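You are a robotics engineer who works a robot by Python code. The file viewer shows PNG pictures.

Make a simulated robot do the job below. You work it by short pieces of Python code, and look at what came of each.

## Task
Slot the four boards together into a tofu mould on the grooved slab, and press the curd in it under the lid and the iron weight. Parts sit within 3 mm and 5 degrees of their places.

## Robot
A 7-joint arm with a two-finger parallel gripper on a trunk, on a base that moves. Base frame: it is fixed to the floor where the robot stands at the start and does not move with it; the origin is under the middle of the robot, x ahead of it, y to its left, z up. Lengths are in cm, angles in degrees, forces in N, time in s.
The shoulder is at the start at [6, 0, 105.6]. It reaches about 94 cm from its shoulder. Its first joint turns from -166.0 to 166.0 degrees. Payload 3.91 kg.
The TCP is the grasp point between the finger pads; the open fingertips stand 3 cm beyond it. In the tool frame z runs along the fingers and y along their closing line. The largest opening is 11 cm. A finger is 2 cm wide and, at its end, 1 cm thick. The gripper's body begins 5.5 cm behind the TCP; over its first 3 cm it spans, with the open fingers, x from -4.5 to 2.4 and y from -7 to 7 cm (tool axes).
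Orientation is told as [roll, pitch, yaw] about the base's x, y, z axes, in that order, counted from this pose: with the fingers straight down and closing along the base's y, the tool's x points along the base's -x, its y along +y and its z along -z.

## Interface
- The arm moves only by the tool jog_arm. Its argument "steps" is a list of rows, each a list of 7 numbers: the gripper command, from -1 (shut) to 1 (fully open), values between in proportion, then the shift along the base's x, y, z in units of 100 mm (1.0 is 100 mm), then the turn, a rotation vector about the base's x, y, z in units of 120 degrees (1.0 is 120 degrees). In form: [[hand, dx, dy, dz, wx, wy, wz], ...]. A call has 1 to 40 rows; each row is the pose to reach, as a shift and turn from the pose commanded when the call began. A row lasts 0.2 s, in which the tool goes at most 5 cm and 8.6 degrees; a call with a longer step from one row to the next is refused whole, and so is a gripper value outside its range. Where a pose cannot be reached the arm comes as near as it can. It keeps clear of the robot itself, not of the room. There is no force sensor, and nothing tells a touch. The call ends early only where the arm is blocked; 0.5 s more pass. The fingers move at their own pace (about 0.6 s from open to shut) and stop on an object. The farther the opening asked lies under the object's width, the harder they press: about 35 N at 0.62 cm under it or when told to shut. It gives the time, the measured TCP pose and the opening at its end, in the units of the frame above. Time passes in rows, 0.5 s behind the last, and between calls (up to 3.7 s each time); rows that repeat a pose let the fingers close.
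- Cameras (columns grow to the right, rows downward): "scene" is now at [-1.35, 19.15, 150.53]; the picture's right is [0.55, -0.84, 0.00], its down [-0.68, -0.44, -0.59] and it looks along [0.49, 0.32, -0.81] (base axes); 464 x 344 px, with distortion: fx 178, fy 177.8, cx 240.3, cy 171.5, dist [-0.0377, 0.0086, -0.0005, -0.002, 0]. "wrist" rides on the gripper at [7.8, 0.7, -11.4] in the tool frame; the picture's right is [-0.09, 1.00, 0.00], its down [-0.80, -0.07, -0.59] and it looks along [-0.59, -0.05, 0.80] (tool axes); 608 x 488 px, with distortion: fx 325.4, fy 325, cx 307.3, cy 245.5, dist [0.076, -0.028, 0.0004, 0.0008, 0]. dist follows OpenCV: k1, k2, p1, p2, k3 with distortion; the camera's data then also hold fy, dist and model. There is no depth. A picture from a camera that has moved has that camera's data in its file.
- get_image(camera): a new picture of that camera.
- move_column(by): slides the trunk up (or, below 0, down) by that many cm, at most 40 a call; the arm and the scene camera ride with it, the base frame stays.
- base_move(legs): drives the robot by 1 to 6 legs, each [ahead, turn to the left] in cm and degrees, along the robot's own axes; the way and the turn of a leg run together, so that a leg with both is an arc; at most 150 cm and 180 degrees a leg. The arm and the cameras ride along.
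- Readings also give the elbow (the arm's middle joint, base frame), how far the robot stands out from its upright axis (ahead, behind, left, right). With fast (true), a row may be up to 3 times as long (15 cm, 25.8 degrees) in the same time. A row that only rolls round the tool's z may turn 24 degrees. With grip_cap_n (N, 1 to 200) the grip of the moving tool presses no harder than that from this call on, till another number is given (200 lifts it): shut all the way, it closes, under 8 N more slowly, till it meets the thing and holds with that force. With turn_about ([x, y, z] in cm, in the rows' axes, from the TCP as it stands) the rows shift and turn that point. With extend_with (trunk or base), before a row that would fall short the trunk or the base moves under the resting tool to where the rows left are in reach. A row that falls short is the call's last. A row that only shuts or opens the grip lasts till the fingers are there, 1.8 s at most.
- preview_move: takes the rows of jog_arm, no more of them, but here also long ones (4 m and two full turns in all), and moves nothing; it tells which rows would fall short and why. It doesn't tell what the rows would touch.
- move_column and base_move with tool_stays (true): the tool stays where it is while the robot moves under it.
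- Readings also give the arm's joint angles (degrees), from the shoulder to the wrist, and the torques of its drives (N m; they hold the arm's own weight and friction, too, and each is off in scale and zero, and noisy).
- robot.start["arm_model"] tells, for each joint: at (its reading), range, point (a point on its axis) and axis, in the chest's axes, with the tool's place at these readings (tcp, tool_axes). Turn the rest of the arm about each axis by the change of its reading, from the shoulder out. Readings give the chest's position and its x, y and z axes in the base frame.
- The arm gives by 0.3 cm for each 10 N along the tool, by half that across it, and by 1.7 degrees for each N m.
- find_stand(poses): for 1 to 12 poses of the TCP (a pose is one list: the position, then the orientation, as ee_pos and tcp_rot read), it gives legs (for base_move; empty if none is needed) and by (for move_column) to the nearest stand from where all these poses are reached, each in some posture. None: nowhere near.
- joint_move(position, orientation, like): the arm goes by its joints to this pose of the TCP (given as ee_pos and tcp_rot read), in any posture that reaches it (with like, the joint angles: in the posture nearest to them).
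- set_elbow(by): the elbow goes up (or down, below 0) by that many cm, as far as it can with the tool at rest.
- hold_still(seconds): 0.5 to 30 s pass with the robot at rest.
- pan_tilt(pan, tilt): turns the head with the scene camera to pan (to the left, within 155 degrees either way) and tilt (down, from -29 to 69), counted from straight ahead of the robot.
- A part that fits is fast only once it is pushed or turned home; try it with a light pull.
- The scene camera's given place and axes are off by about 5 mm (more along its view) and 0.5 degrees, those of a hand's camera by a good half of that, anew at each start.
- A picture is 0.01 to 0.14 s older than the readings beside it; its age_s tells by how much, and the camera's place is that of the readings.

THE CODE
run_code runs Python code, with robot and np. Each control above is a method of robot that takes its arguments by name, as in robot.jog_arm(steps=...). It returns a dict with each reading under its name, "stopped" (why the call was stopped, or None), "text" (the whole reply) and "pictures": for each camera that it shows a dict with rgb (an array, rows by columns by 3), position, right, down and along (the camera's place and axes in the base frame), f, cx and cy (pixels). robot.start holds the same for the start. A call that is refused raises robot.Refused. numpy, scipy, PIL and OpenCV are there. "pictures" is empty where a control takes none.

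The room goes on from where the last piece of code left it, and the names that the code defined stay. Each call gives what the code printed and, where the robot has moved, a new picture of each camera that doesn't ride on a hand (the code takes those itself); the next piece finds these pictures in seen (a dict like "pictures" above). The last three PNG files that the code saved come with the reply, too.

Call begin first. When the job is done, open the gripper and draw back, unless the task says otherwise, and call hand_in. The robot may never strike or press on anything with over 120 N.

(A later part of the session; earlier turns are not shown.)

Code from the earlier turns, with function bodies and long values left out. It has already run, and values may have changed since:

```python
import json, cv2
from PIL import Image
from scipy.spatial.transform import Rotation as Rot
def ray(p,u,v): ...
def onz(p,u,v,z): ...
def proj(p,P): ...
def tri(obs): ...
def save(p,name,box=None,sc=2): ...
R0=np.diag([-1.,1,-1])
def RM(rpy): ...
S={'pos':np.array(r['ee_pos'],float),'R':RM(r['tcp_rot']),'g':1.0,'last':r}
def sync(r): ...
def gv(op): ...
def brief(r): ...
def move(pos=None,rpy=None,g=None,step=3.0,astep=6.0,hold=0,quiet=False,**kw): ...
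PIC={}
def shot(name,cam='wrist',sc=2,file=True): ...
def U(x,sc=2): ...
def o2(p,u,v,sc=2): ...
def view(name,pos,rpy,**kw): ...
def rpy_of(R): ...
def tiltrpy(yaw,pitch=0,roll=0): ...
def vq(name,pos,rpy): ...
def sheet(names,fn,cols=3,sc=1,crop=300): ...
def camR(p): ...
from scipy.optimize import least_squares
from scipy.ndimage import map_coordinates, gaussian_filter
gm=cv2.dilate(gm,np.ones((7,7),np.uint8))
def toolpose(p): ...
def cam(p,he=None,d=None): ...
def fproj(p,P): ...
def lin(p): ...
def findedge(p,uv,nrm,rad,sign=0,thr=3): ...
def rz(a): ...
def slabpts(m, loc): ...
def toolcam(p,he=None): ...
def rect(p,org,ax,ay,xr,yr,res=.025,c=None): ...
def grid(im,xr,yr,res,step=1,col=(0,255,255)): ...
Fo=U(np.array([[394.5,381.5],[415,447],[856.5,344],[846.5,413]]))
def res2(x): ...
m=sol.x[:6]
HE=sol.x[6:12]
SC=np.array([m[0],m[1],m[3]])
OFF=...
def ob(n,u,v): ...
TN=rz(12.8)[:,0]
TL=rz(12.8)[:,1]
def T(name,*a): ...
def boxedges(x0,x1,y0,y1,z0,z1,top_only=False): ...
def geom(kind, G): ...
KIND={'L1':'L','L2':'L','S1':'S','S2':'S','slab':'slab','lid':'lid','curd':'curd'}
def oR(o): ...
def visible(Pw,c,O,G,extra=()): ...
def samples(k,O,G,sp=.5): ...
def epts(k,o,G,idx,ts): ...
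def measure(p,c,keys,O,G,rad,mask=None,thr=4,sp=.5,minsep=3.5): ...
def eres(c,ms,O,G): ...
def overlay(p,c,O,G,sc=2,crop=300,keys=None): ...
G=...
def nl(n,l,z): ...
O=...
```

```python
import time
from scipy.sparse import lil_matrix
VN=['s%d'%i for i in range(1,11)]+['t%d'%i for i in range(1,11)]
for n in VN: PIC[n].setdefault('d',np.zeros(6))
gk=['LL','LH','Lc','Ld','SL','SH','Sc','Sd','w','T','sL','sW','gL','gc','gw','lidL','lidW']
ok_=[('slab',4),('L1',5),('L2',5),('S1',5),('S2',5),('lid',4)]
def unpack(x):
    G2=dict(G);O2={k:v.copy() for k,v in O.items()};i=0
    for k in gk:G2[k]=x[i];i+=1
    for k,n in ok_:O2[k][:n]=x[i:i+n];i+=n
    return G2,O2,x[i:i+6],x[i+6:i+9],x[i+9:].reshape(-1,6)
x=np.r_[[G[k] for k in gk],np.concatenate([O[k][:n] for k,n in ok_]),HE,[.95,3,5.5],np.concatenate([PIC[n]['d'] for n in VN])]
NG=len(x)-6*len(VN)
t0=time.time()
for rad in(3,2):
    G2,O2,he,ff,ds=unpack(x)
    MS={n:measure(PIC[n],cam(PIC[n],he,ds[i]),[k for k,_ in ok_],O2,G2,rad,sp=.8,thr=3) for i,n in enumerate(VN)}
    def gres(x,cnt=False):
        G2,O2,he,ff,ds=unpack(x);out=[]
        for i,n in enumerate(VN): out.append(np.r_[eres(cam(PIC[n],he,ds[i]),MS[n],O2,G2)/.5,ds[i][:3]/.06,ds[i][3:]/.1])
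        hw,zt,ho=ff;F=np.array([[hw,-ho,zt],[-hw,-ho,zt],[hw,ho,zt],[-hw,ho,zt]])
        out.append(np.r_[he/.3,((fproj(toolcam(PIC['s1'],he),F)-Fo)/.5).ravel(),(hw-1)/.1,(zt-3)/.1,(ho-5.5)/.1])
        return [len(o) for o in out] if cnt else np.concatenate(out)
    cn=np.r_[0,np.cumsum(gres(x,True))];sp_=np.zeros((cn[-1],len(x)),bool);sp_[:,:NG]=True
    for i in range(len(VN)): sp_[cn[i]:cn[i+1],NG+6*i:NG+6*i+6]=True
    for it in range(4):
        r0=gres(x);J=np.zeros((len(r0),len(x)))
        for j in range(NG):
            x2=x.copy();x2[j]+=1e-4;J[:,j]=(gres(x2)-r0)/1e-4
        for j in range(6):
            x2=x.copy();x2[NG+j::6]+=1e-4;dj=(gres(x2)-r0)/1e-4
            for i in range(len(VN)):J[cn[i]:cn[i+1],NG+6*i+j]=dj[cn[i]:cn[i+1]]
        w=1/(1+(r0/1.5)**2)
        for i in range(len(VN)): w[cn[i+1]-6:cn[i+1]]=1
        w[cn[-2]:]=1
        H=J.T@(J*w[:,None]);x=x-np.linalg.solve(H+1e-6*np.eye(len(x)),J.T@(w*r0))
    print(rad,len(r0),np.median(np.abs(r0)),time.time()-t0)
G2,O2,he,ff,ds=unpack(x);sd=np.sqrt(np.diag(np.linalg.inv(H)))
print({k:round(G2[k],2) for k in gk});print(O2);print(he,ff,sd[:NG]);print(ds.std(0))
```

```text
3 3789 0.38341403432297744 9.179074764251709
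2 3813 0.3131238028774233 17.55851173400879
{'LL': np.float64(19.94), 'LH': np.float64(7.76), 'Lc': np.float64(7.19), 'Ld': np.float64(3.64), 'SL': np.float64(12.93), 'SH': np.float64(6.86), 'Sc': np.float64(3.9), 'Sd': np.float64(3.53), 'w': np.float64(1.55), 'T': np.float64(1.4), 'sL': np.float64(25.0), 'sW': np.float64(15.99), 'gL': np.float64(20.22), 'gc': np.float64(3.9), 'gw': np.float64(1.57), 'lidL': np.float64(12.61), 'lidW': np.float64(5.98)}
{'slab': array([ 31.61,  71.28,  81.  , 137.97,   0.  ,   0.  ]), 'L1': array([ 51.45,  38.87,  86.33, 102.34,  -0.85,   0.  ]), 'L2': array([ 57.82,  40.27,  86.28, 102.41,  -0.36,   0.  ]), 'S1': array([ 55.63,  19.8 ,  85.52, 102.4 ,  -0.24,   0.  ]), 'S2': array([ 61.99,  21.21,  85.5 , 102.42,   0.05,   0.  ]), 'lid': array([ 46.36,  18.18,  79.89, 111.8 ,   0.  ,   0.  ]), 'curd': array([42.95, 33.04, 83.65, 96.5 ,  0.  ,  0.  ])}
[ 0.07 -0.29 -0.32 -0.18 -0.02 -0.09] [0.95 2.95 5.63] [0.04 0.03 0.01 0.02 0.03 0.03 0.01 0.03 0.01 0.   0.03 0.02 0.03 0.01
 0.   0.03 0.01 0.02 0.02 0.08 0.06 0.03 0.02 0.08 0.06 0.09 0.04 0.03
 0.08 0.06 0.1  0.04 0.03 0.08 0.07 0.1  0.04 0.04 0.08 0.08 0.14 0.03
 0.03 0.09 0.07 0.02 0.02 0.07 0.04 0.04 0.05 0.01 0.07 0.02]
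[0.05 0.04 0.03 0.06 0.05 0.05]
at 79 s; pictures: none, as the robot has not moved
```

```python
G,O,HE=G2,O2,he.copy()
for i,n in enumerate(VN): PIC[n]['d']=ds[i]
SC=O['slab'][:3].copy();SA=O['slab'][3];SU=rz(SA)[:,0];SV=rz(SA)[:,1]
def gmask(op):
    # gripper mask for an opening
    M=np.zeros((488,608),np.uint8);c=toolcam(PIC['s1']);h=op/2+.12
    cv2.fillPoly(M,[np.array([(0,298),(90,290),(550,264),(608,262),(608,488),(0,488)],np.int32)],1)
    for s_ in(-1,1):
        for (z0,z1,t,wx) in[(-6,3.05,1.1,1.05),(-6,0.6,2.0,1.15),(-6,-2,2.4,1.3)]:
            Pp=np.array([[x,s_*y,z] for x in(-wx,wx) for y in(h-.05,h+t) for z in(z0,z1)])
            cv2.fillConvexPoly(M,cv2.convexHull(fproj(c,Pp).astype(np.int32)),1)
    return cv2.dilate(M,np.ones((7,7),np.uint8))
def locate(p,keys,O_,mask,rads=(5,3,2),thr=3):
    # refine the tool pose of one picture against known objects
    d=np.zeros(6)
    for rad in rads:
        ms=measure(p,cam(p,HE,d),keys,O_,G,rad,mask,thr=thr)
        f=lambda d:np.r_[eres(cam(p,HE,d),ms,O_,G)/.5,d[:3]/.08,d[3:]/.12]
        so=least_squares(f,d,loss='cauchy',f_scale=1.5);d=so.x
    p['d']=d;t,R=p['_tp'];t=t+d[:3];R=Rot.from_rotvec(d[3:],degrees=True).as_matrix()@R
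    print('locate d',d,'n',{k:len(v) for k,v in ms.items()},'med',round(np.median(np.abs(so.fun))*.5,2),'tool',t,rpy_of(R@R0.T))
    return t,R
def grasp_pt(k,dx,dz): o=O[k];return o[:3]+oR(o)@np.array([dx,0,dz])
gp=grasp_pt('L1',1.0,-1.0);yw=O['L1'][3]-180;print(gp,yw)
move([gp[0],gp[1],100],[0,0,yw],g=gv(4),quiet=True)
move([gp[0],gp[1],91],hold=2)
p=shot('a1',file=False);M=gmask(4)
locate(p,['L1','L2'],O,M)
im=overlay(p,cam(p),O,G);im[cv2.resize(M,None,fx=2,fy=2)[:600]>0]//=2
save(im,'a.png',sc=1)
```

```text
[51.25 39.85 85.33] -77.66168689677646
t 82.0 pos [51.13, 39.8, 91.2] rot [-0.2, 0.0, -77.4] op 4.06 stop None 
  q [-12.7, 39.2, -32.6, 101.9, 27.6, 47.3, 63.8] tau [-0.38, -24.74, -2.84, -8.22, 0.02, -0.13, -0.08]
locate d [ 0.04 -0.09 -0.13 -0.02 -0.17  0.03] n {'L1': 62, 'L2': 69} med 0.18 tool [51.15 39.6  91.08] [  0.02  -0.11 -77.38]
at 82 s; pictures: scene, a.png
```

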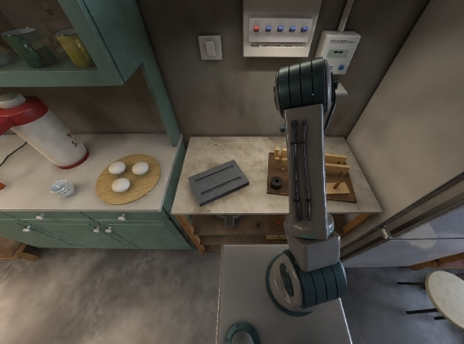

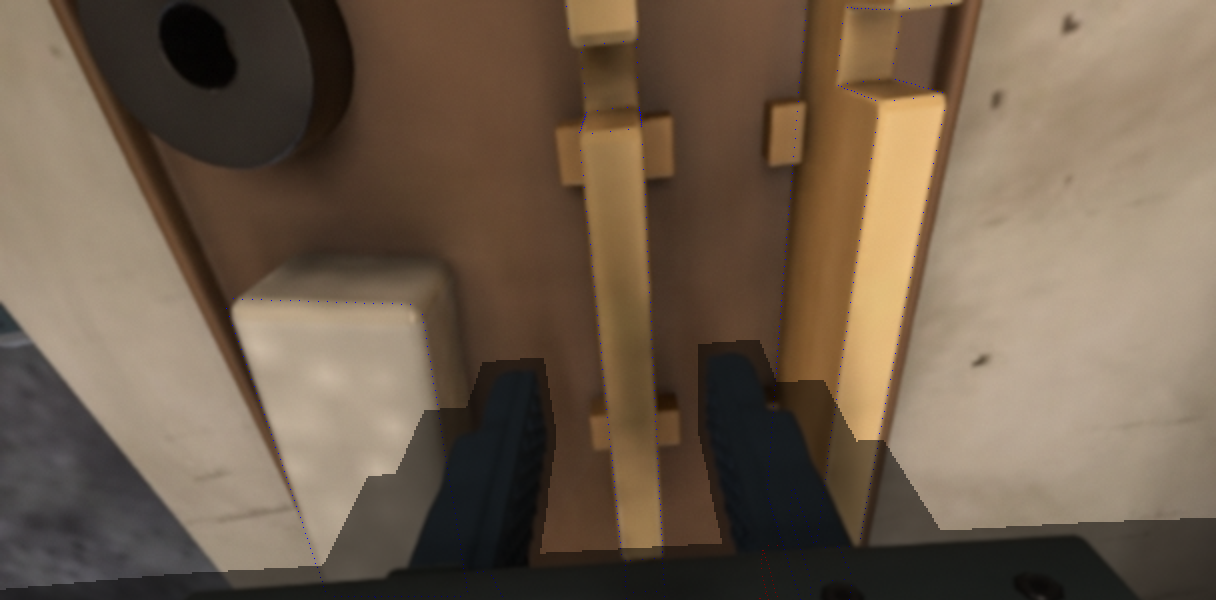

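```python
move([gp[0]+.05,gp[1]+.2,85.3],step=1.5,hold=1)
move(g=-1,hold=3,grip_cap_n=35)
shot('a2',file=False)
move([gp[0]+.05,gp[1]+.2,88],step=.7)
move([gp[0]+.05,gp[1]+.2,98],step=2,hold=1)
shot('a3',file=False)
sheet(['a2','a3'],'a.png',cols=1,sc=2)
```

```text
t 83.2 pos [51.2, 40.01, 85.32] rot [-0.2, 0.0, -77.4] op 4.06 stop None 
  q [-10.4, 44.8, -28.9, 102.6, 31.3, 40.9, 61.5] tau [0.16, -26.54, -2.43, -7.01, 0.07, -0.13, -0.09]
t 84.4 pos [51.19, 40.01, 85.35] rot [-0.2, 0.0, -77.4] op 1.35 stop None 
  q [-10.4, 44.8, -28.9, 102.6, 31.3, 40.9, 61.4] tau [-0.23, -25.74, -2.94, -7.36, 0.0, 0.02, -0.06]
t 85.7 pos [51.35, 40.24, 88.06] rot [-0.2, 0.0, -77.4] op 1.35 stop None 
  q [-11.6, 42.2, -30.5, 102.2, 29.5, 43.9, 62.9] tau [-0.89, -25.53, -2.71, -8.53, -0.08, 0.04, 0.04]
t 87.1 pos [51.43, 40.15, 98.17] rot [-0.2, 0.0, -77.4] op 1.35 stop None 
  q [-15.3, 33.3, -35.7, 98.9, 22.9, 55.3, 67.9] tau [-0.02, -23.39, -2.13, -10.44, -0.02, -0.04, 0.02]
at 87 s; pictures: scene, a.png
```

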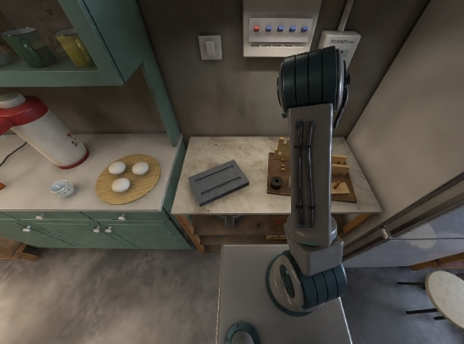

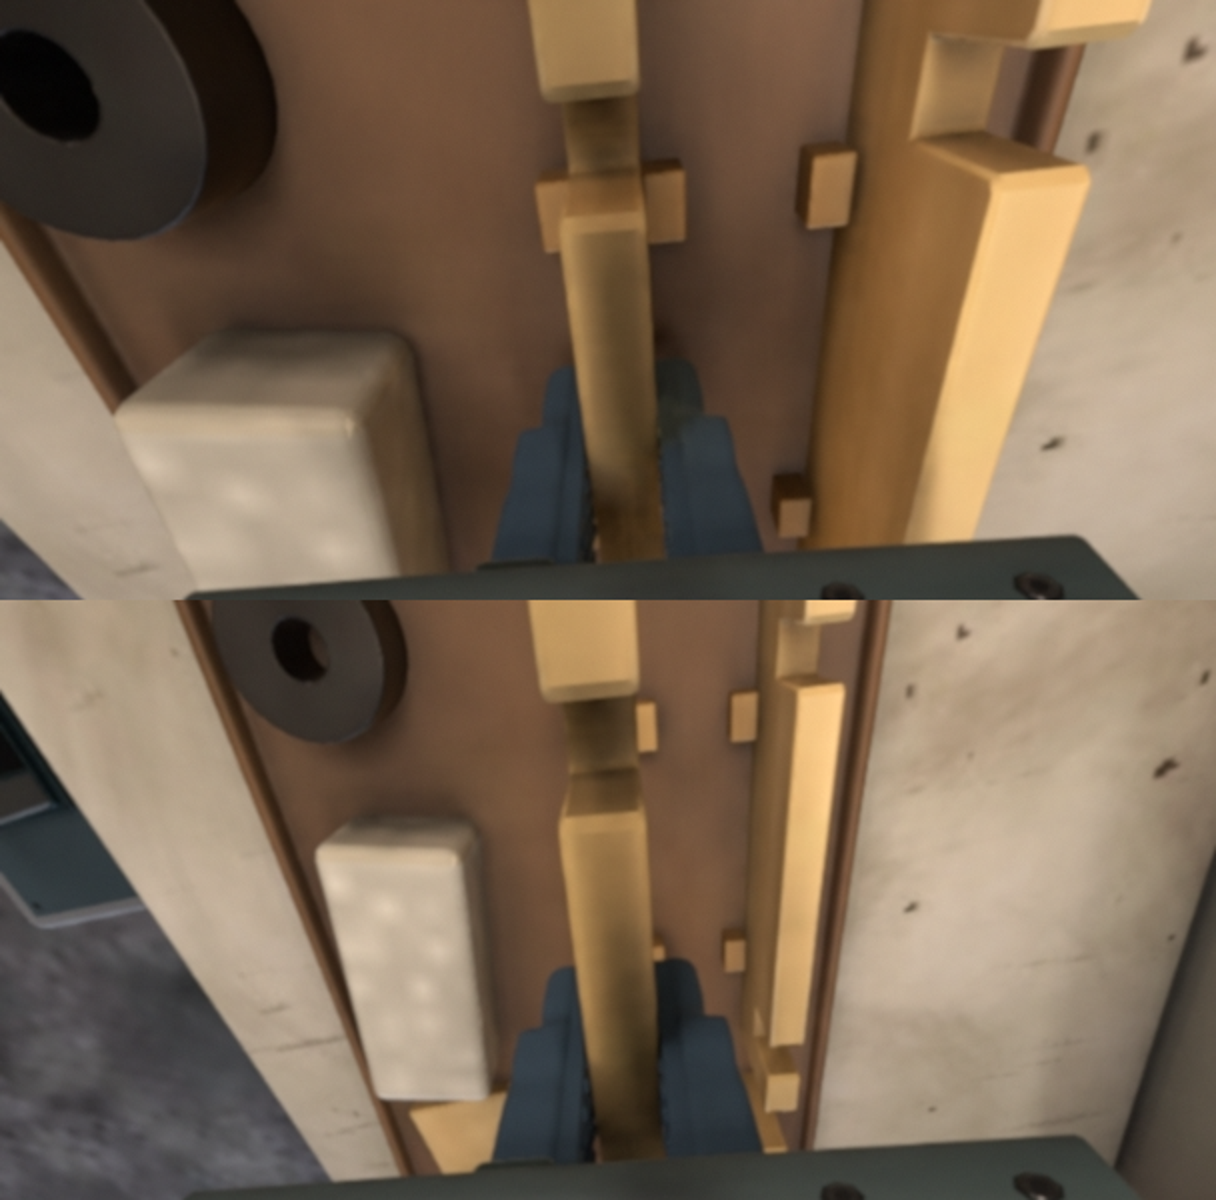

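```python
def handcam(p):
    q=toolcam(p);
    for k in('position','right','down','along'): q[k]=R0@q[k]
    return q
def inhand(p,k,o0,mask,sig=(.5,.1,.15,.3,.3,.3),rads=(8,5,3)):
    c=handcam(p);o=np.array(o0,float)
    for rad in rads:
        ms=measure(p,c,[k],{k:o},G,rad,mask,thr=2,sp=.2)
        so=least_squares(lambda o:np.r_[eres(c,ms,{k:o},G)/1.0,(o-o0)/np.array(sig)],o,loss='cauchy',f_scale=1.5);o=so.x
    print('inhand',o,len(ms[k]),np.median(np.abs(so.fun)))
    return o
M=gmask(1.4)
t,R=locate(PIC['a2'],['L2'],O,M)
Ru=R@R0.T
print('expected',Ru.T@(O['L1'][:3]-t),rpy_of(Ru.T@oR(O['L1'])))
H=inhand(PIC['a3'],'L1',np.array([1.1,0,1.0,180,0,0]),M)
im=overlay(PIC['a3'],handcam(PIC['a3']),{'L1':H},G,sc=4)[:,900:1500]
im2=overlay(PIC['a2'],cam(PIC['a2']),O,G,sc=4)[:,900:2350]
save(np.hstack([im,im2]),'a.png',sc=1)
```

```text
locate d [-0.07 -0.03  0.09  0.07 -0.61  0.12] n {'L2': 63} med 0.15 tool [51.09 39.94 85.44] [  0.47  -0.11 -77.35]
expected [1.12 0.13 0.89] [ -0.38  -0.11 179.68]
inhand [  1.16  -0.01   0.73 179.94  -0.46   0.46] 77 0.3786057136649177
at 87 s; pictures: none, as the robot has not moved
```

View /workdir/runs/start0/a.png

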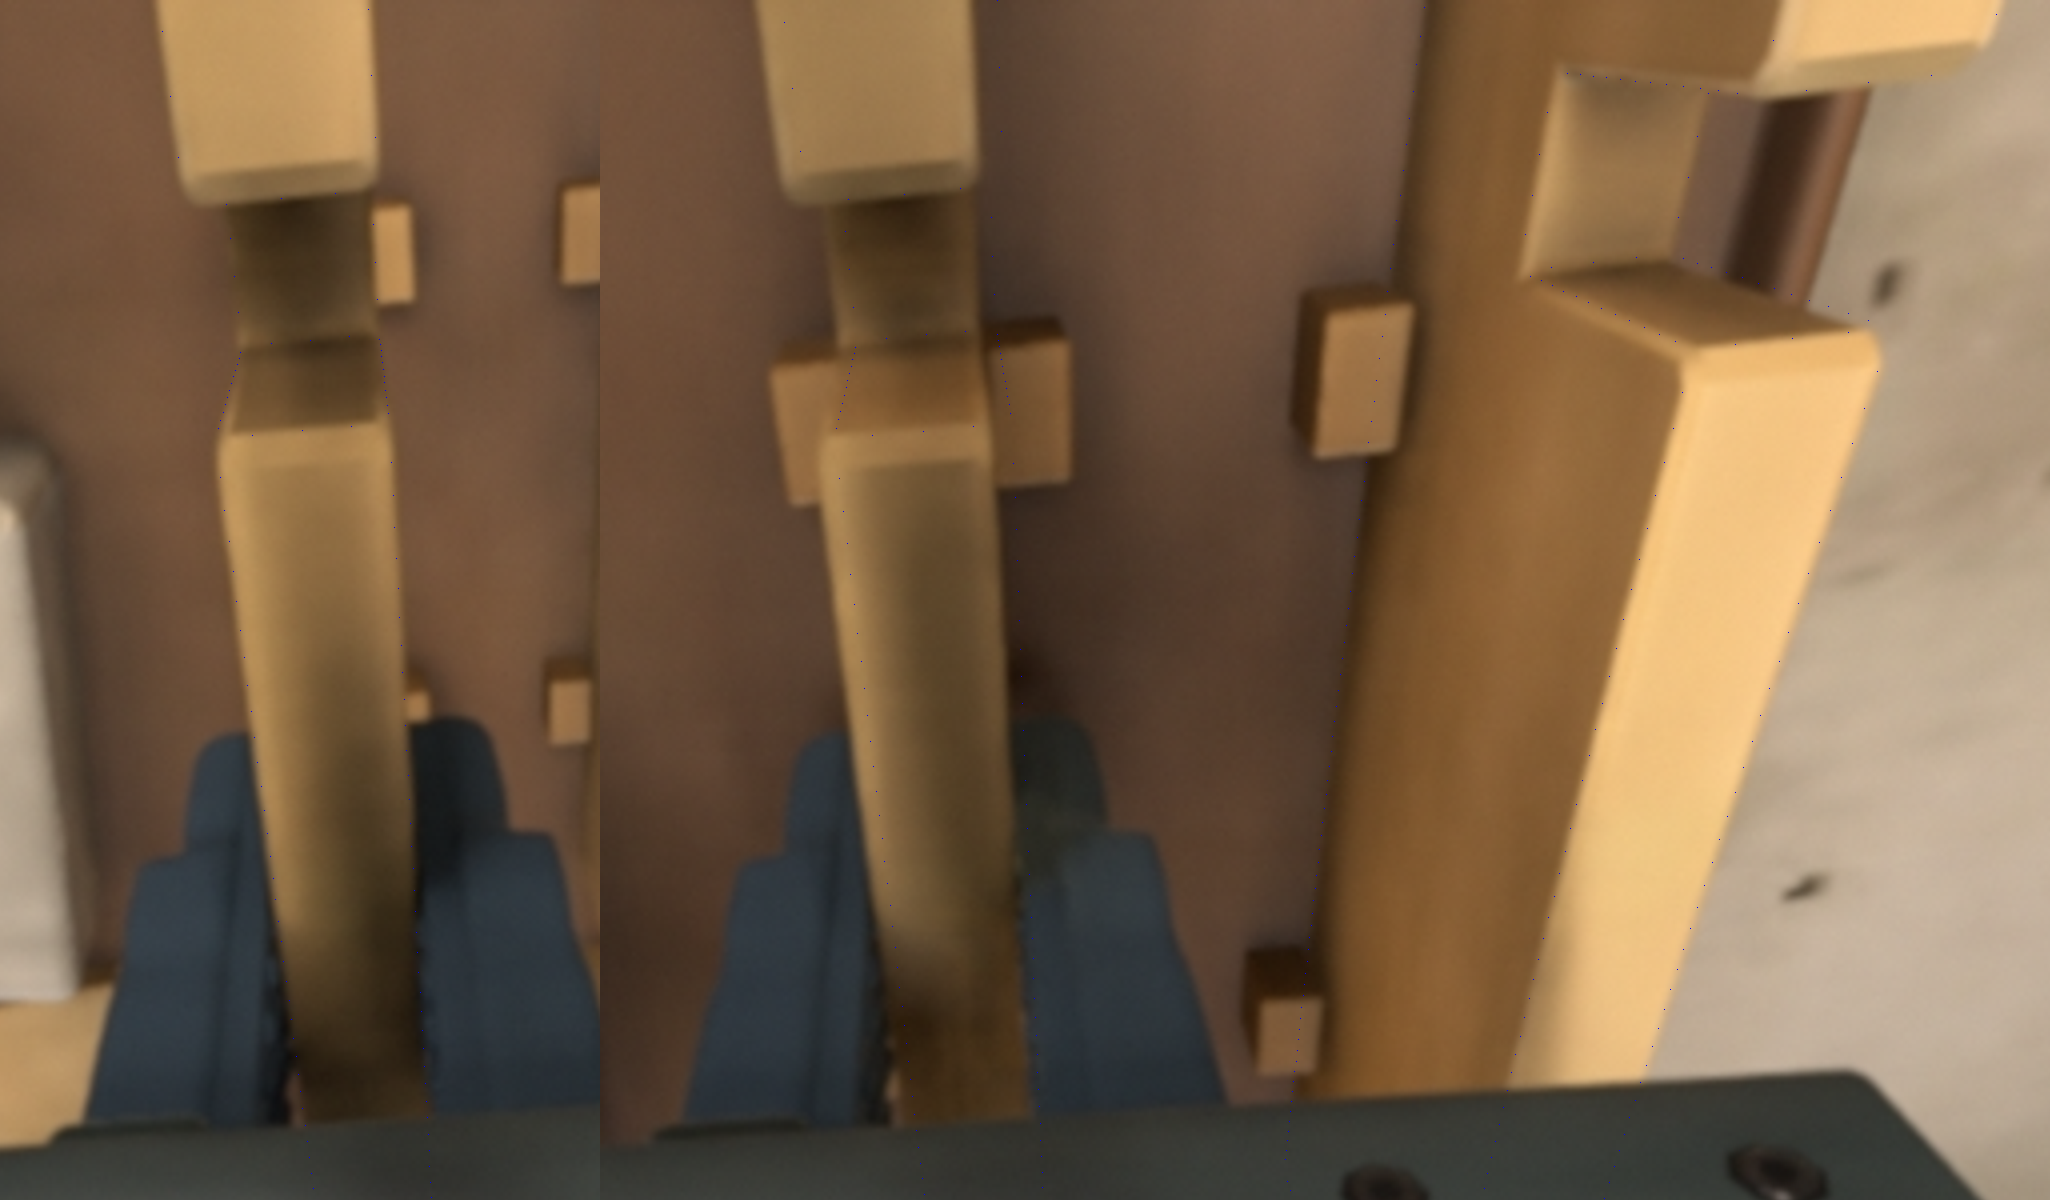

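```python
H=np.array([1.13,0,0.9,180,0,0.])
def heldpose(t,R,H):
    Ru=R@R0.T;e=rpy_of(Ru@oR(H));return np.r_[t+Ru@H[:3],e[2],e[0],e[1]]
def boxmask(p,k,H,M):
    c=handcam(p);M=M.copy();M2=np.zeros_like(M)
    for b in geom(KIND[k],G)[1]:
        Pp=np.array([[x,y,z] for x in np.linspace(b[0],b[1],12) for y in b[2:4] for z in b[4:6]])@oR(H).T+H[:3]
        Pp=Pp[((Pp-c['position'])@c['along'])>0.55*np.linalg.norm(Pp-c['position'],axis=1)]
        if len(Pp)>2: cv2.fillConvexPoly(M2,cv2.convexHull(fproj(c,Pp).astype(np.int32)),1)
    return M|cv2.dilate(M2,np.ones((11,11),np.uint8))
def wrap(a): return (a+90)%180-90
def check(k,H,tgt,keys,name='c',op=1.4,show=True,depth=None):
    # tgt: (u,v,yaw) in the slab's frame; gives the error of the held part's bottom middle
    p=shot(name,file=False);cam(p);M=boxmask(p,k,H,gmask(op))
    O_={a:O[a] for a in O if a!=k}
    t,R=locate(p,keys,O_,M)
    o=heldpose(t,R,H);depth=G[KIND[k]+'H'] if depth is None else depth
    b=o[:3]-oR(o)[:,2]*depth-SC
    e=np.array([b@SU-tgt[0],b@SV-tgt[1]]);ey=wrap(o[3]-SA-tgt[2]);up=oR(o)[:,2]
    print('  err u,v',e,'bottom over slab %.2f'%b[2],'yaw %.2f'%ey,'lean to u,v',np.degrees([up@SU,up@SV]))
    if show:
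        im=overlay(p,cam(p),dict(O_,**{k:o}),G);save(im,name+'.png',sc=1)
    return e,ey,b[2],up,o
def nudge(e=(0,0),ey=0,dz=0,step=.5,hold=1,**kw):
    rp=rpy_of(S['R']);rp[2]-=ey
    return move(S['pos']-SU*e[0]-SV*e[1]+np.array([0,0,dz]),rp,step=step,hold=hold,**kw)
yw=SA-180
tp=SC-3.9*SV-rz(yw)@np.array([H[0],H[1],0])
move([tp[0],tp[1],98],[0,0,yw],quiet=True)
move([tp[0],tp[1],89.9],step=1.5,hold=2)
e,ey,bz,up,o=check('L1',H,(0,-3.9,0),['slab'])
```

```text
t 92.2 pos [33.43, 75.04, 89.82] rot [-0.2, -0.1, -42.2] op 1.35 stop None 
  q [-48.5, 41.1, -22.1, 96.4, 19.8, 46.5, 79.4] tau [-0.24, -27.41, -1.69, -9.07, -0.02, 0.08, 0.0]
locate d [ 0.02  0.02 -0.06 -0.12  0.14  0.01] n {'slab': 115} med 0.25 tool [33.26 74.95 89.76] [ -0.34  -0.11 -42.23]
  err u,v [0.09 0.12] bottom over slab 1.90 yaw -0.20 lean to u,v [ 0.11 -0.34]
at 92 s; pictures: scene, c.png
```

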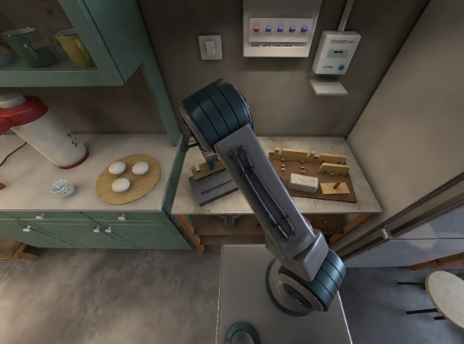

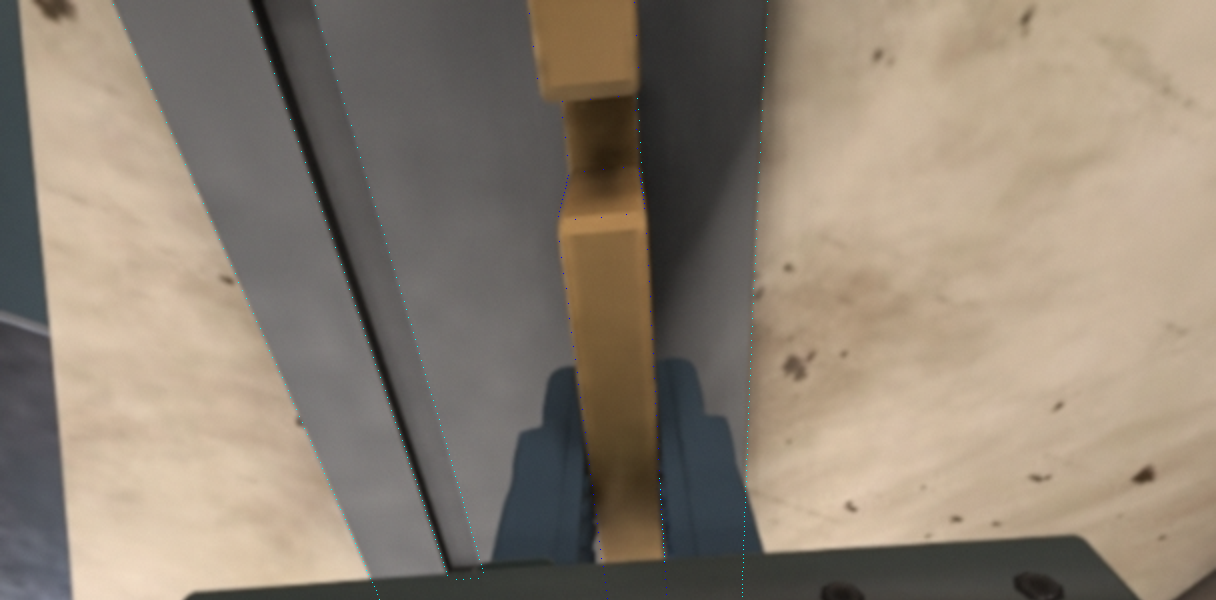

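```python
from scipy.ndimage import maximum_filter
def blobs(p,mask,thr=.035):
    g=np.log(p['rgb'].astype(float).mean(2)+5)
    dg=gaussian_filter(g,3.6)-gaussian_filter(g,1.8)
    gs=gaussian_filter(g,1.8);gy,gx=np.gradient(gs);gyy,gxy=np.gradient(gy);gxx=np.gradient(gx,axis=1)
    det=gxx*gyy-gxy**2;tr=gxx+gyy
    pk=(dg==maximum_filter(dg,7))&(dg>thr)&(det>0.12*tr**2)&(mask==0)
    pk[:6]=0;pk[:,:6]=0;pk[:,-6:]=0;pk[-6:]=0
    out=[]
    for v,u in zip(*np.nonzero(pk)):
        w=np.clip(dg[v-4:v+5,u-4:u+5]-.5*dg[v,u],0,None);yy,xx=np.mgrid[-4:5,-4:5]
        out.append((u+(w*xx).sum()/w.sum(),v+(w*yy).sum()/w.sum()))
    return out
det_=[]
for n in VN[:10]:
    c=cam(PIC[n])
    for u,v in blobs(c,gm):
        X=onz(c,u,v,78);l=X-SC
        if abs(l@SU)<13 and abs(l@SV)<8.5: continue
        if not visible(X[None],c,O,G)[0]: continue
        det_.append((n,u,v,X,c))
LM=[];used=set()
for i,a in enumerate(det_):
    if i in used: continue
    cl=[j for j,b in enumerate(det_) if j not in used and np.linalg.norm(b[3]-a[3])<.35]
    if len({det_[j][0] for j in cl})==len(cl)>=3:
        used|=set(cl);X,e=tri([(det_[j][4],det_[j][1],det_[j][2]) for j in cl])
        Xs=np.array([det_[j][3] for j in cl]);print(len(cl),X,Xs.std(0)[:2],max(e))
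        if Xs.std(0).max()<.08: LM.append(Xs.mean(0))
LM=np.array(LM);print(len(LM))
def locate(p,keys,O_,mask,rads=(5,3,2),thr=3):
    d=np.zeros(6);B=np.array(blobs(p,mask)).reshape(-1,2)
    for rad in rads:
        c=cam(p,HE,d);ms=measure(p,c,keys,O_,G,rad,mask,thr=thr)
        vis=visible(LM,c,O_,G)&(((LM-c['position'])@c['along'])>0.55*np.linalg.norm(LM-c['position'],axis=1))
        L=LM[vis];A=np.zeros((0,3));Bo=np.zeros((0,2))
        if len(L) and len(B):
            dd=np.linalg.norm(fproj(c,L)[:,None]-B[None],axis=2);ok=dd.min(1)<rad+1;A=L[ok];Bo=B[dd.argmin(1)[ok]]
        def f(d):
            c=cam(p,HE,d);return np.r_[eres(c,ms,O_,G)/.7,((fproj(c,A)-Bo)/.4).ravel() if len(A) else [],d[:3]/.08,d[3:]/.12]
        so=least_squares(f,d,loss='cauchy',f_scale=1.5);d=so.x
    p['d']=d;t,R=p['_tp'];t=t+d[:3];R=Rot.from_rotvec(d[3:],degrees=True).as_matrix()@R
    print('locate d',d,'n',{k:len(v) for k,v in ms.items()},'specks',len(A),'med',round(np.median(np.abs(so.fun)),2),'tool',t,rpy_of(R@R0.T))
    return t,R
e,ey,bz,up,o=check('L1',H,(0,-3.9,0),['slab'],show=False)
```

```text
6 [43.97 59.17 78.06] [0.01 0.02] 0.01
5 [37.34 79.23 78.11] [0.03 0.03] 0.03
7 [34.39 84.79 78.05] [0.03 0.02] 0.04
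4 [41.49 78.59 78.2 ] [0.04 0.02] 0.02
6 [33.76 88.82 78.01] [0.05 0.07] 0.12
3 [55.53 66.31 78.06] [0.01 0.01] 0.01
4 [47.97 74.38 78.16] [0.07 0.02] 0.03
6 [36.76 88.06 77.91] [0.02 0.06] 0.06
3 [35.16 91.97 77.99] [0.01 0.02] 0.02
4 [51.97 77.19 78.14] [0.04 0.02] 0.04
3 [53.44 78.22 78.26] [0.08 0.02] 0.04
4 [49.6  82.94 78.08] [0.03 0.02] 0.04
3 [52.36 80.68 78.17] [0.03 0.04] 0.03
9 [23.14 65.32 78.07] [0.02 0.02] 0.04
8 [27.71 61.63 78.07] [0.02 0.02] 0.04
3 [55.48 83.74 78.09] [0.05 0.02] 0.04
3 [51.98 75.83 78.05] [0.04 0.02] 0.06
3 [59.73 82.86 78.02] [0.02 0.02] 0.03
3 [40.9  77.01 77.97] [0.08 0.04] 0.09
7 [40.51 77.01 78.15] [0.08 0.02] 0.14
4 [51.85 72.8  78.15] [0.06 0.05] 0.06
3 [25.34 65.36 78.09] [0.02 0.01] 0.01
3 [14.54 75.07 78.1 ] [0.02 0.02] 0.02
3 [15.39 75.27 78.  ] [0.02 0.01] 0.02
3 [38.05 54.43 78.08] [0.01 0.02] 0.01
3 [46.52 53.99 78.08] [0.01 0.02] 0.02
24
locate d [ 0.03 -0.   -0.02 -0.09 -0.06  0.09] n {'slab': 113} specks 11 med 0.39 tool [33.27 74.93 89.8 ] [ -0.19  -0.24 -42.14]
  err u,v [0.06 0.11] bottom over slab 1.94 yaw -0.11 lean to u,v [ 0.24 -0.19]
at 92 s; pictures: none, as the robot has not moved
```

```python
LM=np.array([np.mean([onz(b[4],b[1],b[2],78.08) for b in det_ if np.linalg.norm(b[3]-L)<.25],0) for L in LM])
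for dz in(-.9,-.6):
    nudge(e,ey,dz,quiet=True)
    e,ey,bz,up,o=check('L1',H,(0,-3.9,0),['slab'],show=False)
brief(S['last'])
```

```text
locate d [ 0.05 -0.09 -0.06 -0.09 -0.03 -0.  ] n {'slab': 112} specks 11 med 0.37 tool [33.45 74.9  88.96] [ -0.16  -0.24 -42.15]
  err u,v [-0.1  0. ] bottom over slab 1.11 yaw -0.12 lean to u,v [ 0.24 -0.16]
locate d [ 0.09  0.01  0.08 -0.08  0.    0.08] n {'slab': 109} specks 10 med 0.36 tool [33.43 74.93 88.45] [ -0.16  -0.22 -41.67]
  err u,v [-0.06 -0.01] bottom over slab 0.59 yaw 0.36 lean to u,v [ 0.22 -0.16]
t 93.8 pos [33.4, 74.96, 88.36] rot [-0.1, -0.2, -41.8] op 1.35 stop None 
  q [-47.9, 42.5, -21.4, 96.5, 20.3, 44.9, 78.4] tau [-0.81, -27.48, -1.47, -8.72, -0.03, -0.09, 0.05]
at 94 s; pictures: scene
```

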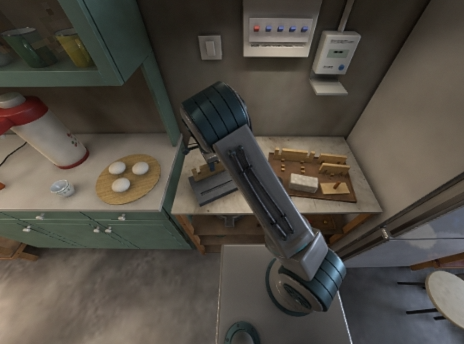

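```python
nudge(e*.6,.25,-.35,quiet=True)
e,ey,bz,up,o=check('L1',H,(0,-3.9,0),['slab'],show=False)
if abs(ey)<.35 and np.abs(e).max()<.09:
    nudge(e*.5,0,-.6,step=.2)
    e,ey,bz,up,o=check('L1',H,(0,-3.9,0),['slab'])
print(S['pos'])
```

```text
locate d [-0.01  0.02 -0.05 -0.13  0.01  0.04] n {'slab': 107} specks 9 med 0.33 tool [33.42 74.98 88.06] [ -0.18  -0.18 -42.21]
  err u,v [-0.02 -0.03] bottom over slab 0.20 yaw -0.18 lean to u,v [ 0.18 -0.18]
t 95.6 pos [33.43, 75.17, 87.55] rot [-0.2, 0.0, -42.0] op 1.35 stop None 
  q [-47.6, 43.6, -21.0, 96.2, 20.7, 44.4, 78.5] tau [-0.61, -27.56, -1.91, -10.18, 0.07, -0.38, 0.17]
locate d [ 0.02 -0.08  0.   -0.14  0.06 -0.  ] n {'slab': 107} specks 8 med 0.36 tool [33.41 75.04 87.49] [ -0.37  -0.09 -42.02]
  err u,v [ 0.04 -0.05] bottom over slab -0.37 yaw 0.01 lean to u,v [ 0.09 -0.37]
[33.38 75.06 87.45]
at 96 s; pictures: scene, c.png
```

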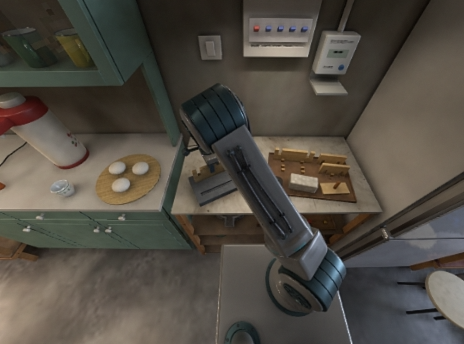

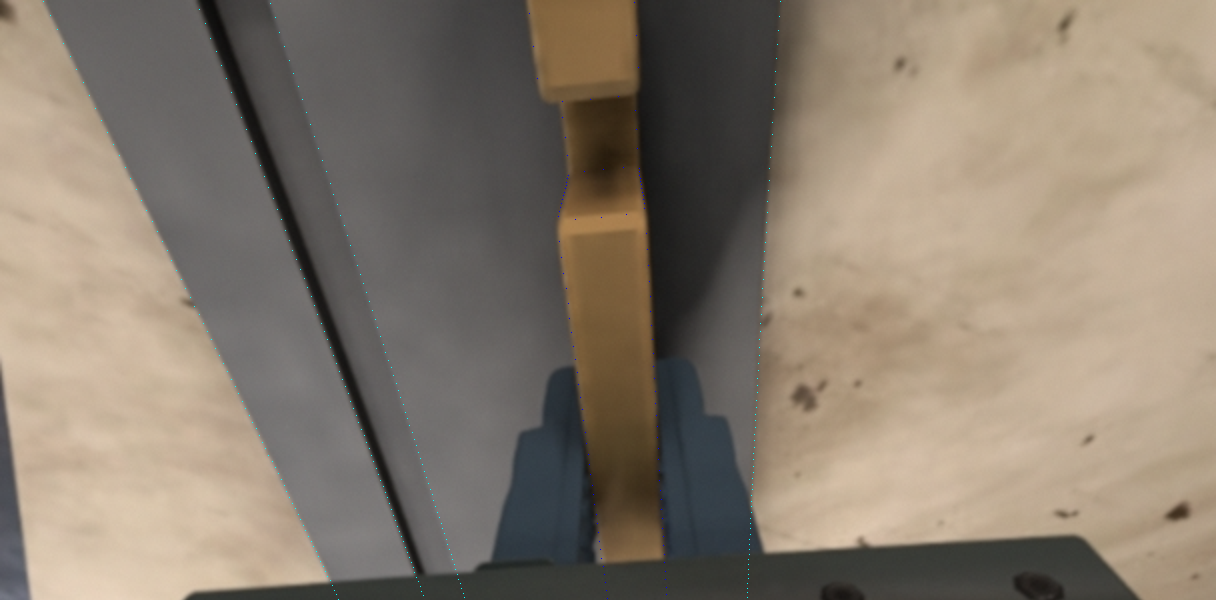

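```python
for dz in(-.35,-.3):
    nudge((0,0),0,dz,step=.2)
    e,ey,bz,up,o=check('L1',H,(0,-3.9,0),['slab'],show=False);print(S['pos'])
```

```text
t 96.2 pos [33.35, 75.12, 87.18] rot [-0.3, -0.1, -42.1] op 1.35 stop None 
  q [-47.6, 43.8, -21.0, 96.3, 20.8, 43.9, 78.5] tau [-0.44, -27.31, -1.53, -9.06, 0.13, -0.32, 0.08]
locate d [ 0.05 -0.05  0.01 -0.18  0.01  0.07] n {'slab': 104} specks 8 med 0.36 tool [33.39 75.05 87.21] [ -0.32  -0.2  -42.03]
  err u,v [ 0.05 -0.05] bottom over slab -0.64 yaw -0.00 lean to u,v [ 0.2  -0.32]
[33.38 75.06 87.1 ]
t 96.9 pos [33.37, 75.08, 86.88] rot [-0.2, 0.0, -42.1] op 1.35 stop None 
  q [-47.5, 44.1, -20.8, 96.4, 21.0, 43.5, 78.4] tau [-0.15, -25.95, -0.12, -7.8, 0.24, -0.15, -0.04]
locate d [ 0.09 -0.03  0.03 -0.16 -0.07  0.05] n {'slab': 103} specks 8 med 0.38 tool [33.39 75.04 86.93] [ -0.23  -0.2  -42.03]
  err u,v [ 0.04 -0.05] bottom over slab -0.93 yaw -0.00 lean to u,v [ 0.2  -0.23]
[33.38 75.06 86.8 ]
at 97 s; pictures: scene
```

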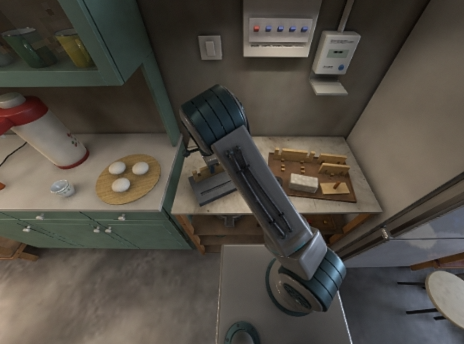

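```python
nudge((0,0),0,-.2,step=.2)
e,ey,bz,up,o=check('L1',H,(0,-3.9,0),['slab'],show=False);print(S['pos'])
```

```text
t 97.6 pos [33.37, 75.08, 86.87] rot [-0.2, 0.0, -42.1] op 1.35 stop None 
  q [-47.5, 44.1, -20.8, 96.3, 21.0, 43.5, 78.4] tau [0.39, -23.25, -0.51, -6.69, 0.21, -0.31, -0.18]
locate d [ 0.09 -0.03  0.03 -0.12 -0.07  0.05] n {'slab': 103} specks 8 med 0.4 tool [33.39 75.04 86.92] [ -0.19  -0.17 -42.05]
  err u,v [ 0.04 -0.05] bottom over slab -0.93 yaw -0.02 lean to u,v [ 0.17 -0.19]
[33.38 75.06 86.6 ]
at 98 s; pictures: scene
```

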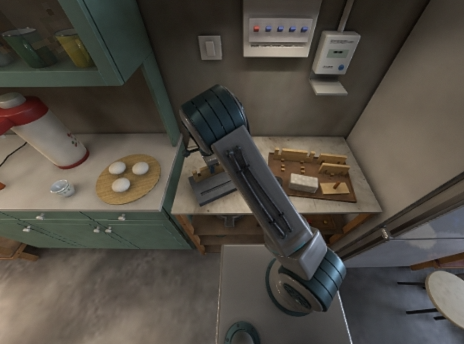

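```python
nudge(dz=.22,quiet=True)
move(g=gv(4),hold=2,quiet=True)
O['L1']=np.r_[o[:3],SA,0,0]
nudge(dz=5,step=1.2,quiet=True);nudge(dz=8,step=2.5)
p=shot('b1',file=False);cam(p);locate(p,['slab','L1'],O,gmask(4));im1=overlay(p,cam(p),O,G)
gp=grasp_pt('L2',1.0,-1.0);yw=O['L2'][3]-180;print(gp,yw)
move([gp[0],gp[1],100],[0,0,yw],quiet=True)
move([gp[0],gp[1]+.1,91],hold=2)
p=shot('a1',file=False);cam(p);M=gmask(4)
t,R=locate(p,['L2'],O,M)
save(np.vstack([im1,overlay(p,cam(p),O,G)]),'a.png',sc=1)
```

```text
t 101.8 pos [33.51, 75.22, 99.77] rot [-0.2, 0.0, -42.1] op 3.97 stop None 
  q [-50.0, 33.2, -24.7, 91.8, 15.5, 58.6, 82.4] tau [-0.26, -24.46, -0.72, -10.61, 0.01, -0.05, -0.09]
locate d [ 0.05  0.01 -0.02 -0.13 -0.03  0.04] n {'slab': 134, 'L1': 50} specks 12 med 0.21 tool [33.53 75.07 99.8 ] [ -0.26  -0.14 -42.09]
[57.61 41.25 85.28] -77.59105264020485
t 106.5 pos [57.65, 41.38, 91.15] rot [-0.1, 0.2, -77.2] op 3.97 stop None 
  q [-9.5, 47.0, -31.3, 86.4, 28.0, 54.6, 66.7] tau [0.22, -28.5, -3.09, -8.6, 0.03, -0.16, -0.09]
locate d [ 0.03 -0.04 -0.02 -0.   -0.04  0.02] n {'L2': 62} specks 0 med 0.27 tool [57.61 41.28 91.1 ] [ -0.03   0.21 -77.19]
at 106 s; pictures: scene, a.png
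```

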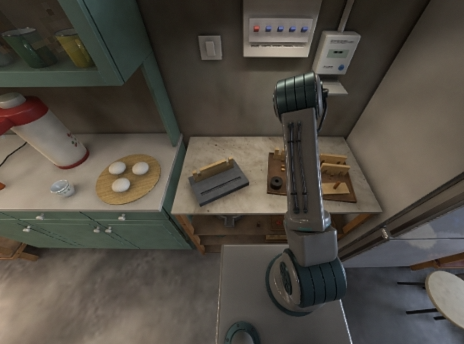

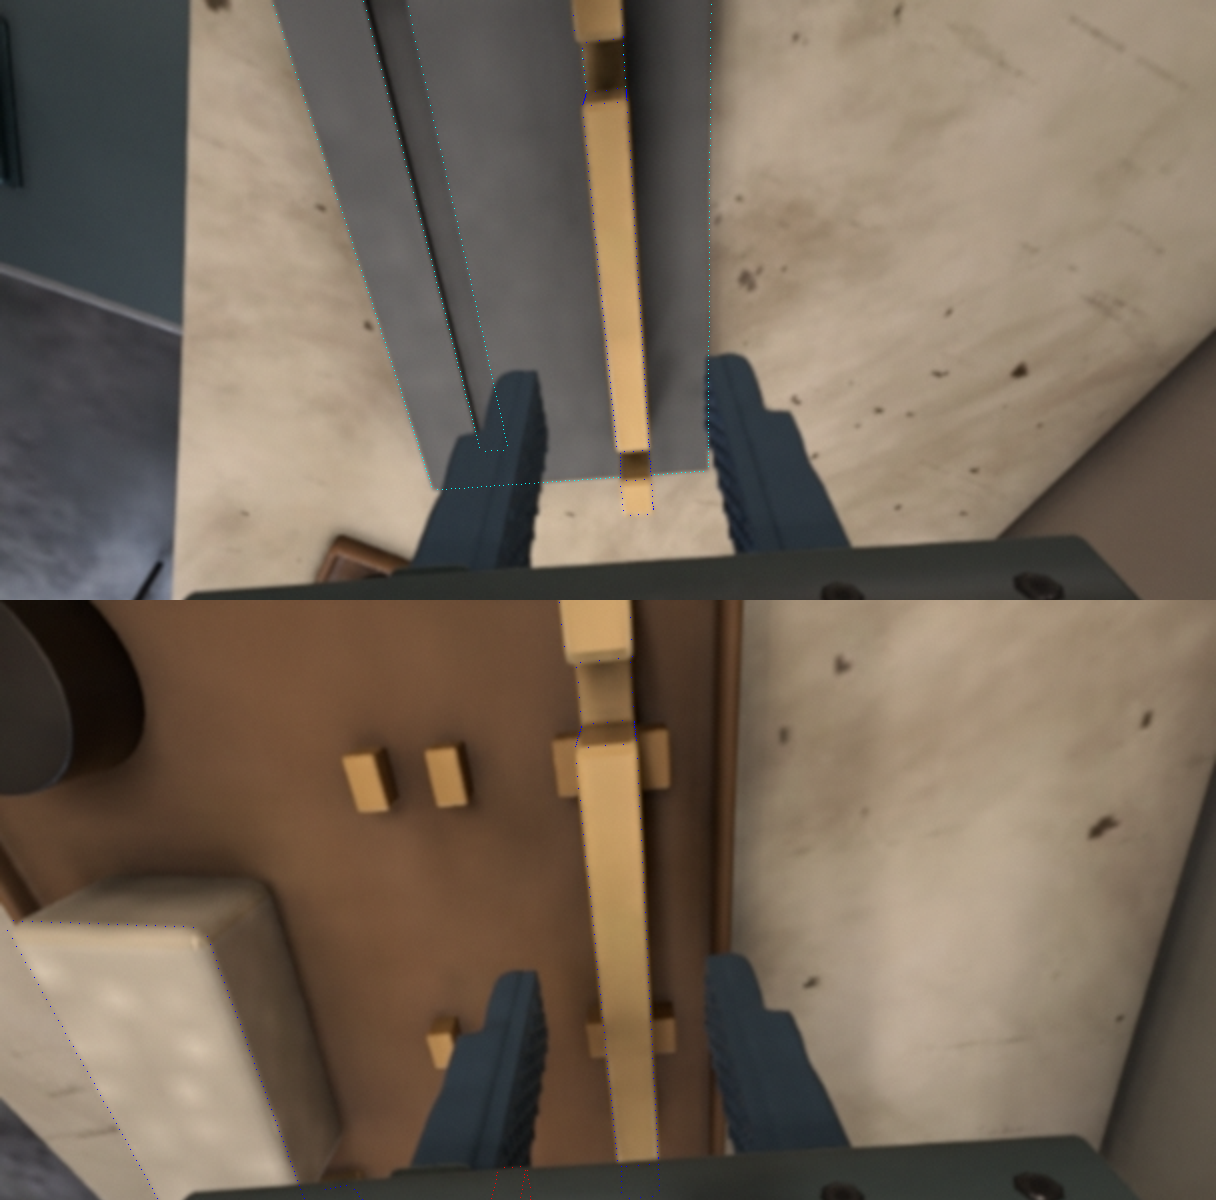

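```python
move([gp[0]-.07,gp[1]+.1,85.3],[0,0,yw-.2],step=1.5,hold=1)
move(g=-1,hold=3)
shot('a2',file=False)
nudge(dz=2.7,step=.7,quiet=True,hold=0)
nudge(dz=11,step=2)
shot('a4',file=False);M=gmask(1.4)
H2=inhand(PIC['a4'],'L2',np.array([1.1,0,.9,180,0,0]),M,sig=(.5,.1,.1,.3,.1,.1))
H1=inhand(PIC['a3'],'L1',np.array([1.1,0,.9,180,0,0]),M,sig=(.5,.1,.1,.3,.1,.1))
save(np.hstack([PIC[n]['rgb'][:300,230:400] for n in('a3','a4','a2')]),'a.png',sc=3)
```

```text
t 107.6 pos [57.57, 41.41, 85.27] rot [0.0, -0.1, -77.6] op 3.97 stop None 
  q [-8.3, 51.9, -28.9, 87.3, 30.3, 48.7, 65.6] tau [-0.3, -29.57, -2.94, -8.35, 0.04, -0.04, -0.04]
t 108.8 pos [57.59, 41.54, 85.4] rot [0.0, -0.1, -77.6] op 1.36 stop None 
  q [-8.3, 51.9, -28.9, 87.3, 30.3, 48.8, 65.7] tau [-0.36, -28.69, -3.12, -8.2, 0.0, -0.15, 0.0]
t 111.6 pos [57.38, 41.27, 99.04] rot [0.0, -0.1, -77.6] op 1.36 stop None 
  q [-11.8, 41.2, -35.3, 83.6, 25.1, 63.2, 69.1] tau [0.0, -26.33, -3.49, -10.26, -0.03, -0.13, 0.05]
inhand [  1.14  -0.     0.83 180.03  -0.01   0.03] 77 0.1790132920003837
inhand [  1.15  -0.01   0.75 179.91  -0.09   0.08] 76 0.3476728084558388
at 112 s; pictures: scene, a.png
```

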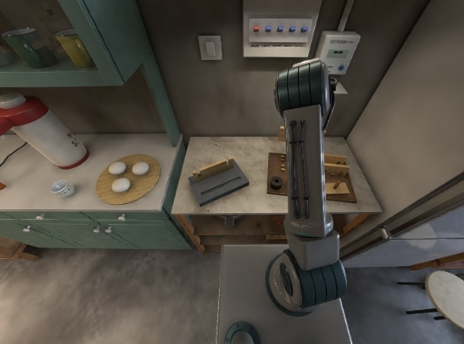

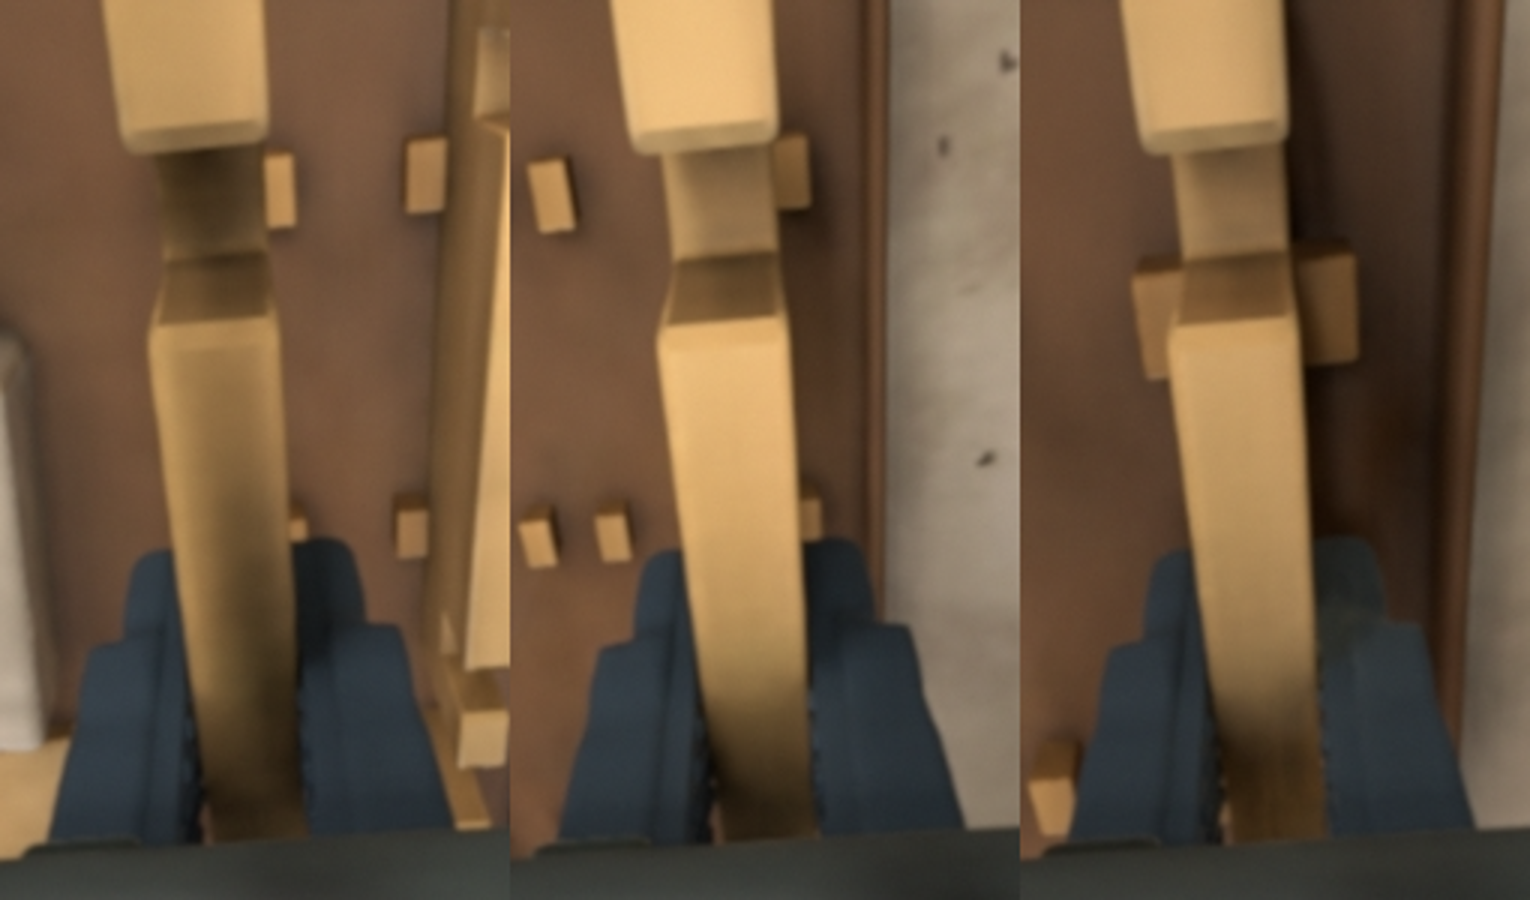

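```python
H=np.array([1.14,0,0.92,180,0,0.])
yw=SA-180
tp=SC+3.9*SV-rz(yw)@np.array([H[0],H[1],0])
move([tp[0],tp[1],99],[0,0,yw],quiet=True)
move([tp[0]+.1,tp[1],89.9],step=1.5,hold=2)
e,ey,bz,up,o=check('L2',H,(0,3.9,0),['slab'],show=False)
for dz in(-.8,-.5,-.35):
    nudge(e*.7,ey*.6,dz,quiet=True)
    e,ey,bz,up,o=check('L2',H,(0,3.9,0),['slab'])
```

```text
t 116.9 pos [28.28, 69.31, 89.84] rot [0.3, 0.2, -42.2] op 1.36 stop None 
  q [-50.4, 32.4, -21.5, 113.1, 19.1, 37.6, 78.6] tau [-0.39, -23.04, -0.93, -8.45, 0.01, 0.04, -0.06]
locate d [-0.   -0.04  0.01  0.04 -0.01 -0.  ] n {'slab': 52} specks 5 med 0.12 tool [28.24 69.11 89.86] [  0.33   0.2  -42.22]
  err u,v [-0.06 -0.07] bottom over slab 2.01 yaw -0.19 lean to u,v [-0.2   0.33]
locate d [ 0.02 -0.09 -0.01 -0.01 -0.03  0.04] n {'slab': 51} specks 6 med 0.1 tool [28.24 69.15 89.13] [  0.14  -0.02 -41.93]
  err u,v [-0.06 -0.07] bottom over slab 1.29 yaw 0.09 lean to u,v [0.02 0.14]
locate d [ 0.04 -0.03 -0.01  0.04 -0.05  0.01] n {'slab': 51} specks 4 med 0.1 tool [28.15 69.08 88.68] [  0.17  -0.02 -41.93]
  err u,v [-0.04  0.04] bottom over slab 0.84 yaw 0.10 lean to u,v [0.02 0.17]
locate d [-0.06 -0.04 -0.04  0.05 -0.05 -0.01] n {'slab': 52} specks 4 med 0.1 tool [28.13 69.12 88.27] [  0.16  -0.07 -41.92]
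  err u,v [-0.01  0.02] bottom over slab 0.43 yaw 0.11 lean to u,v [0.07 0.16]
at 119 s; pictures: scene, c.png
```

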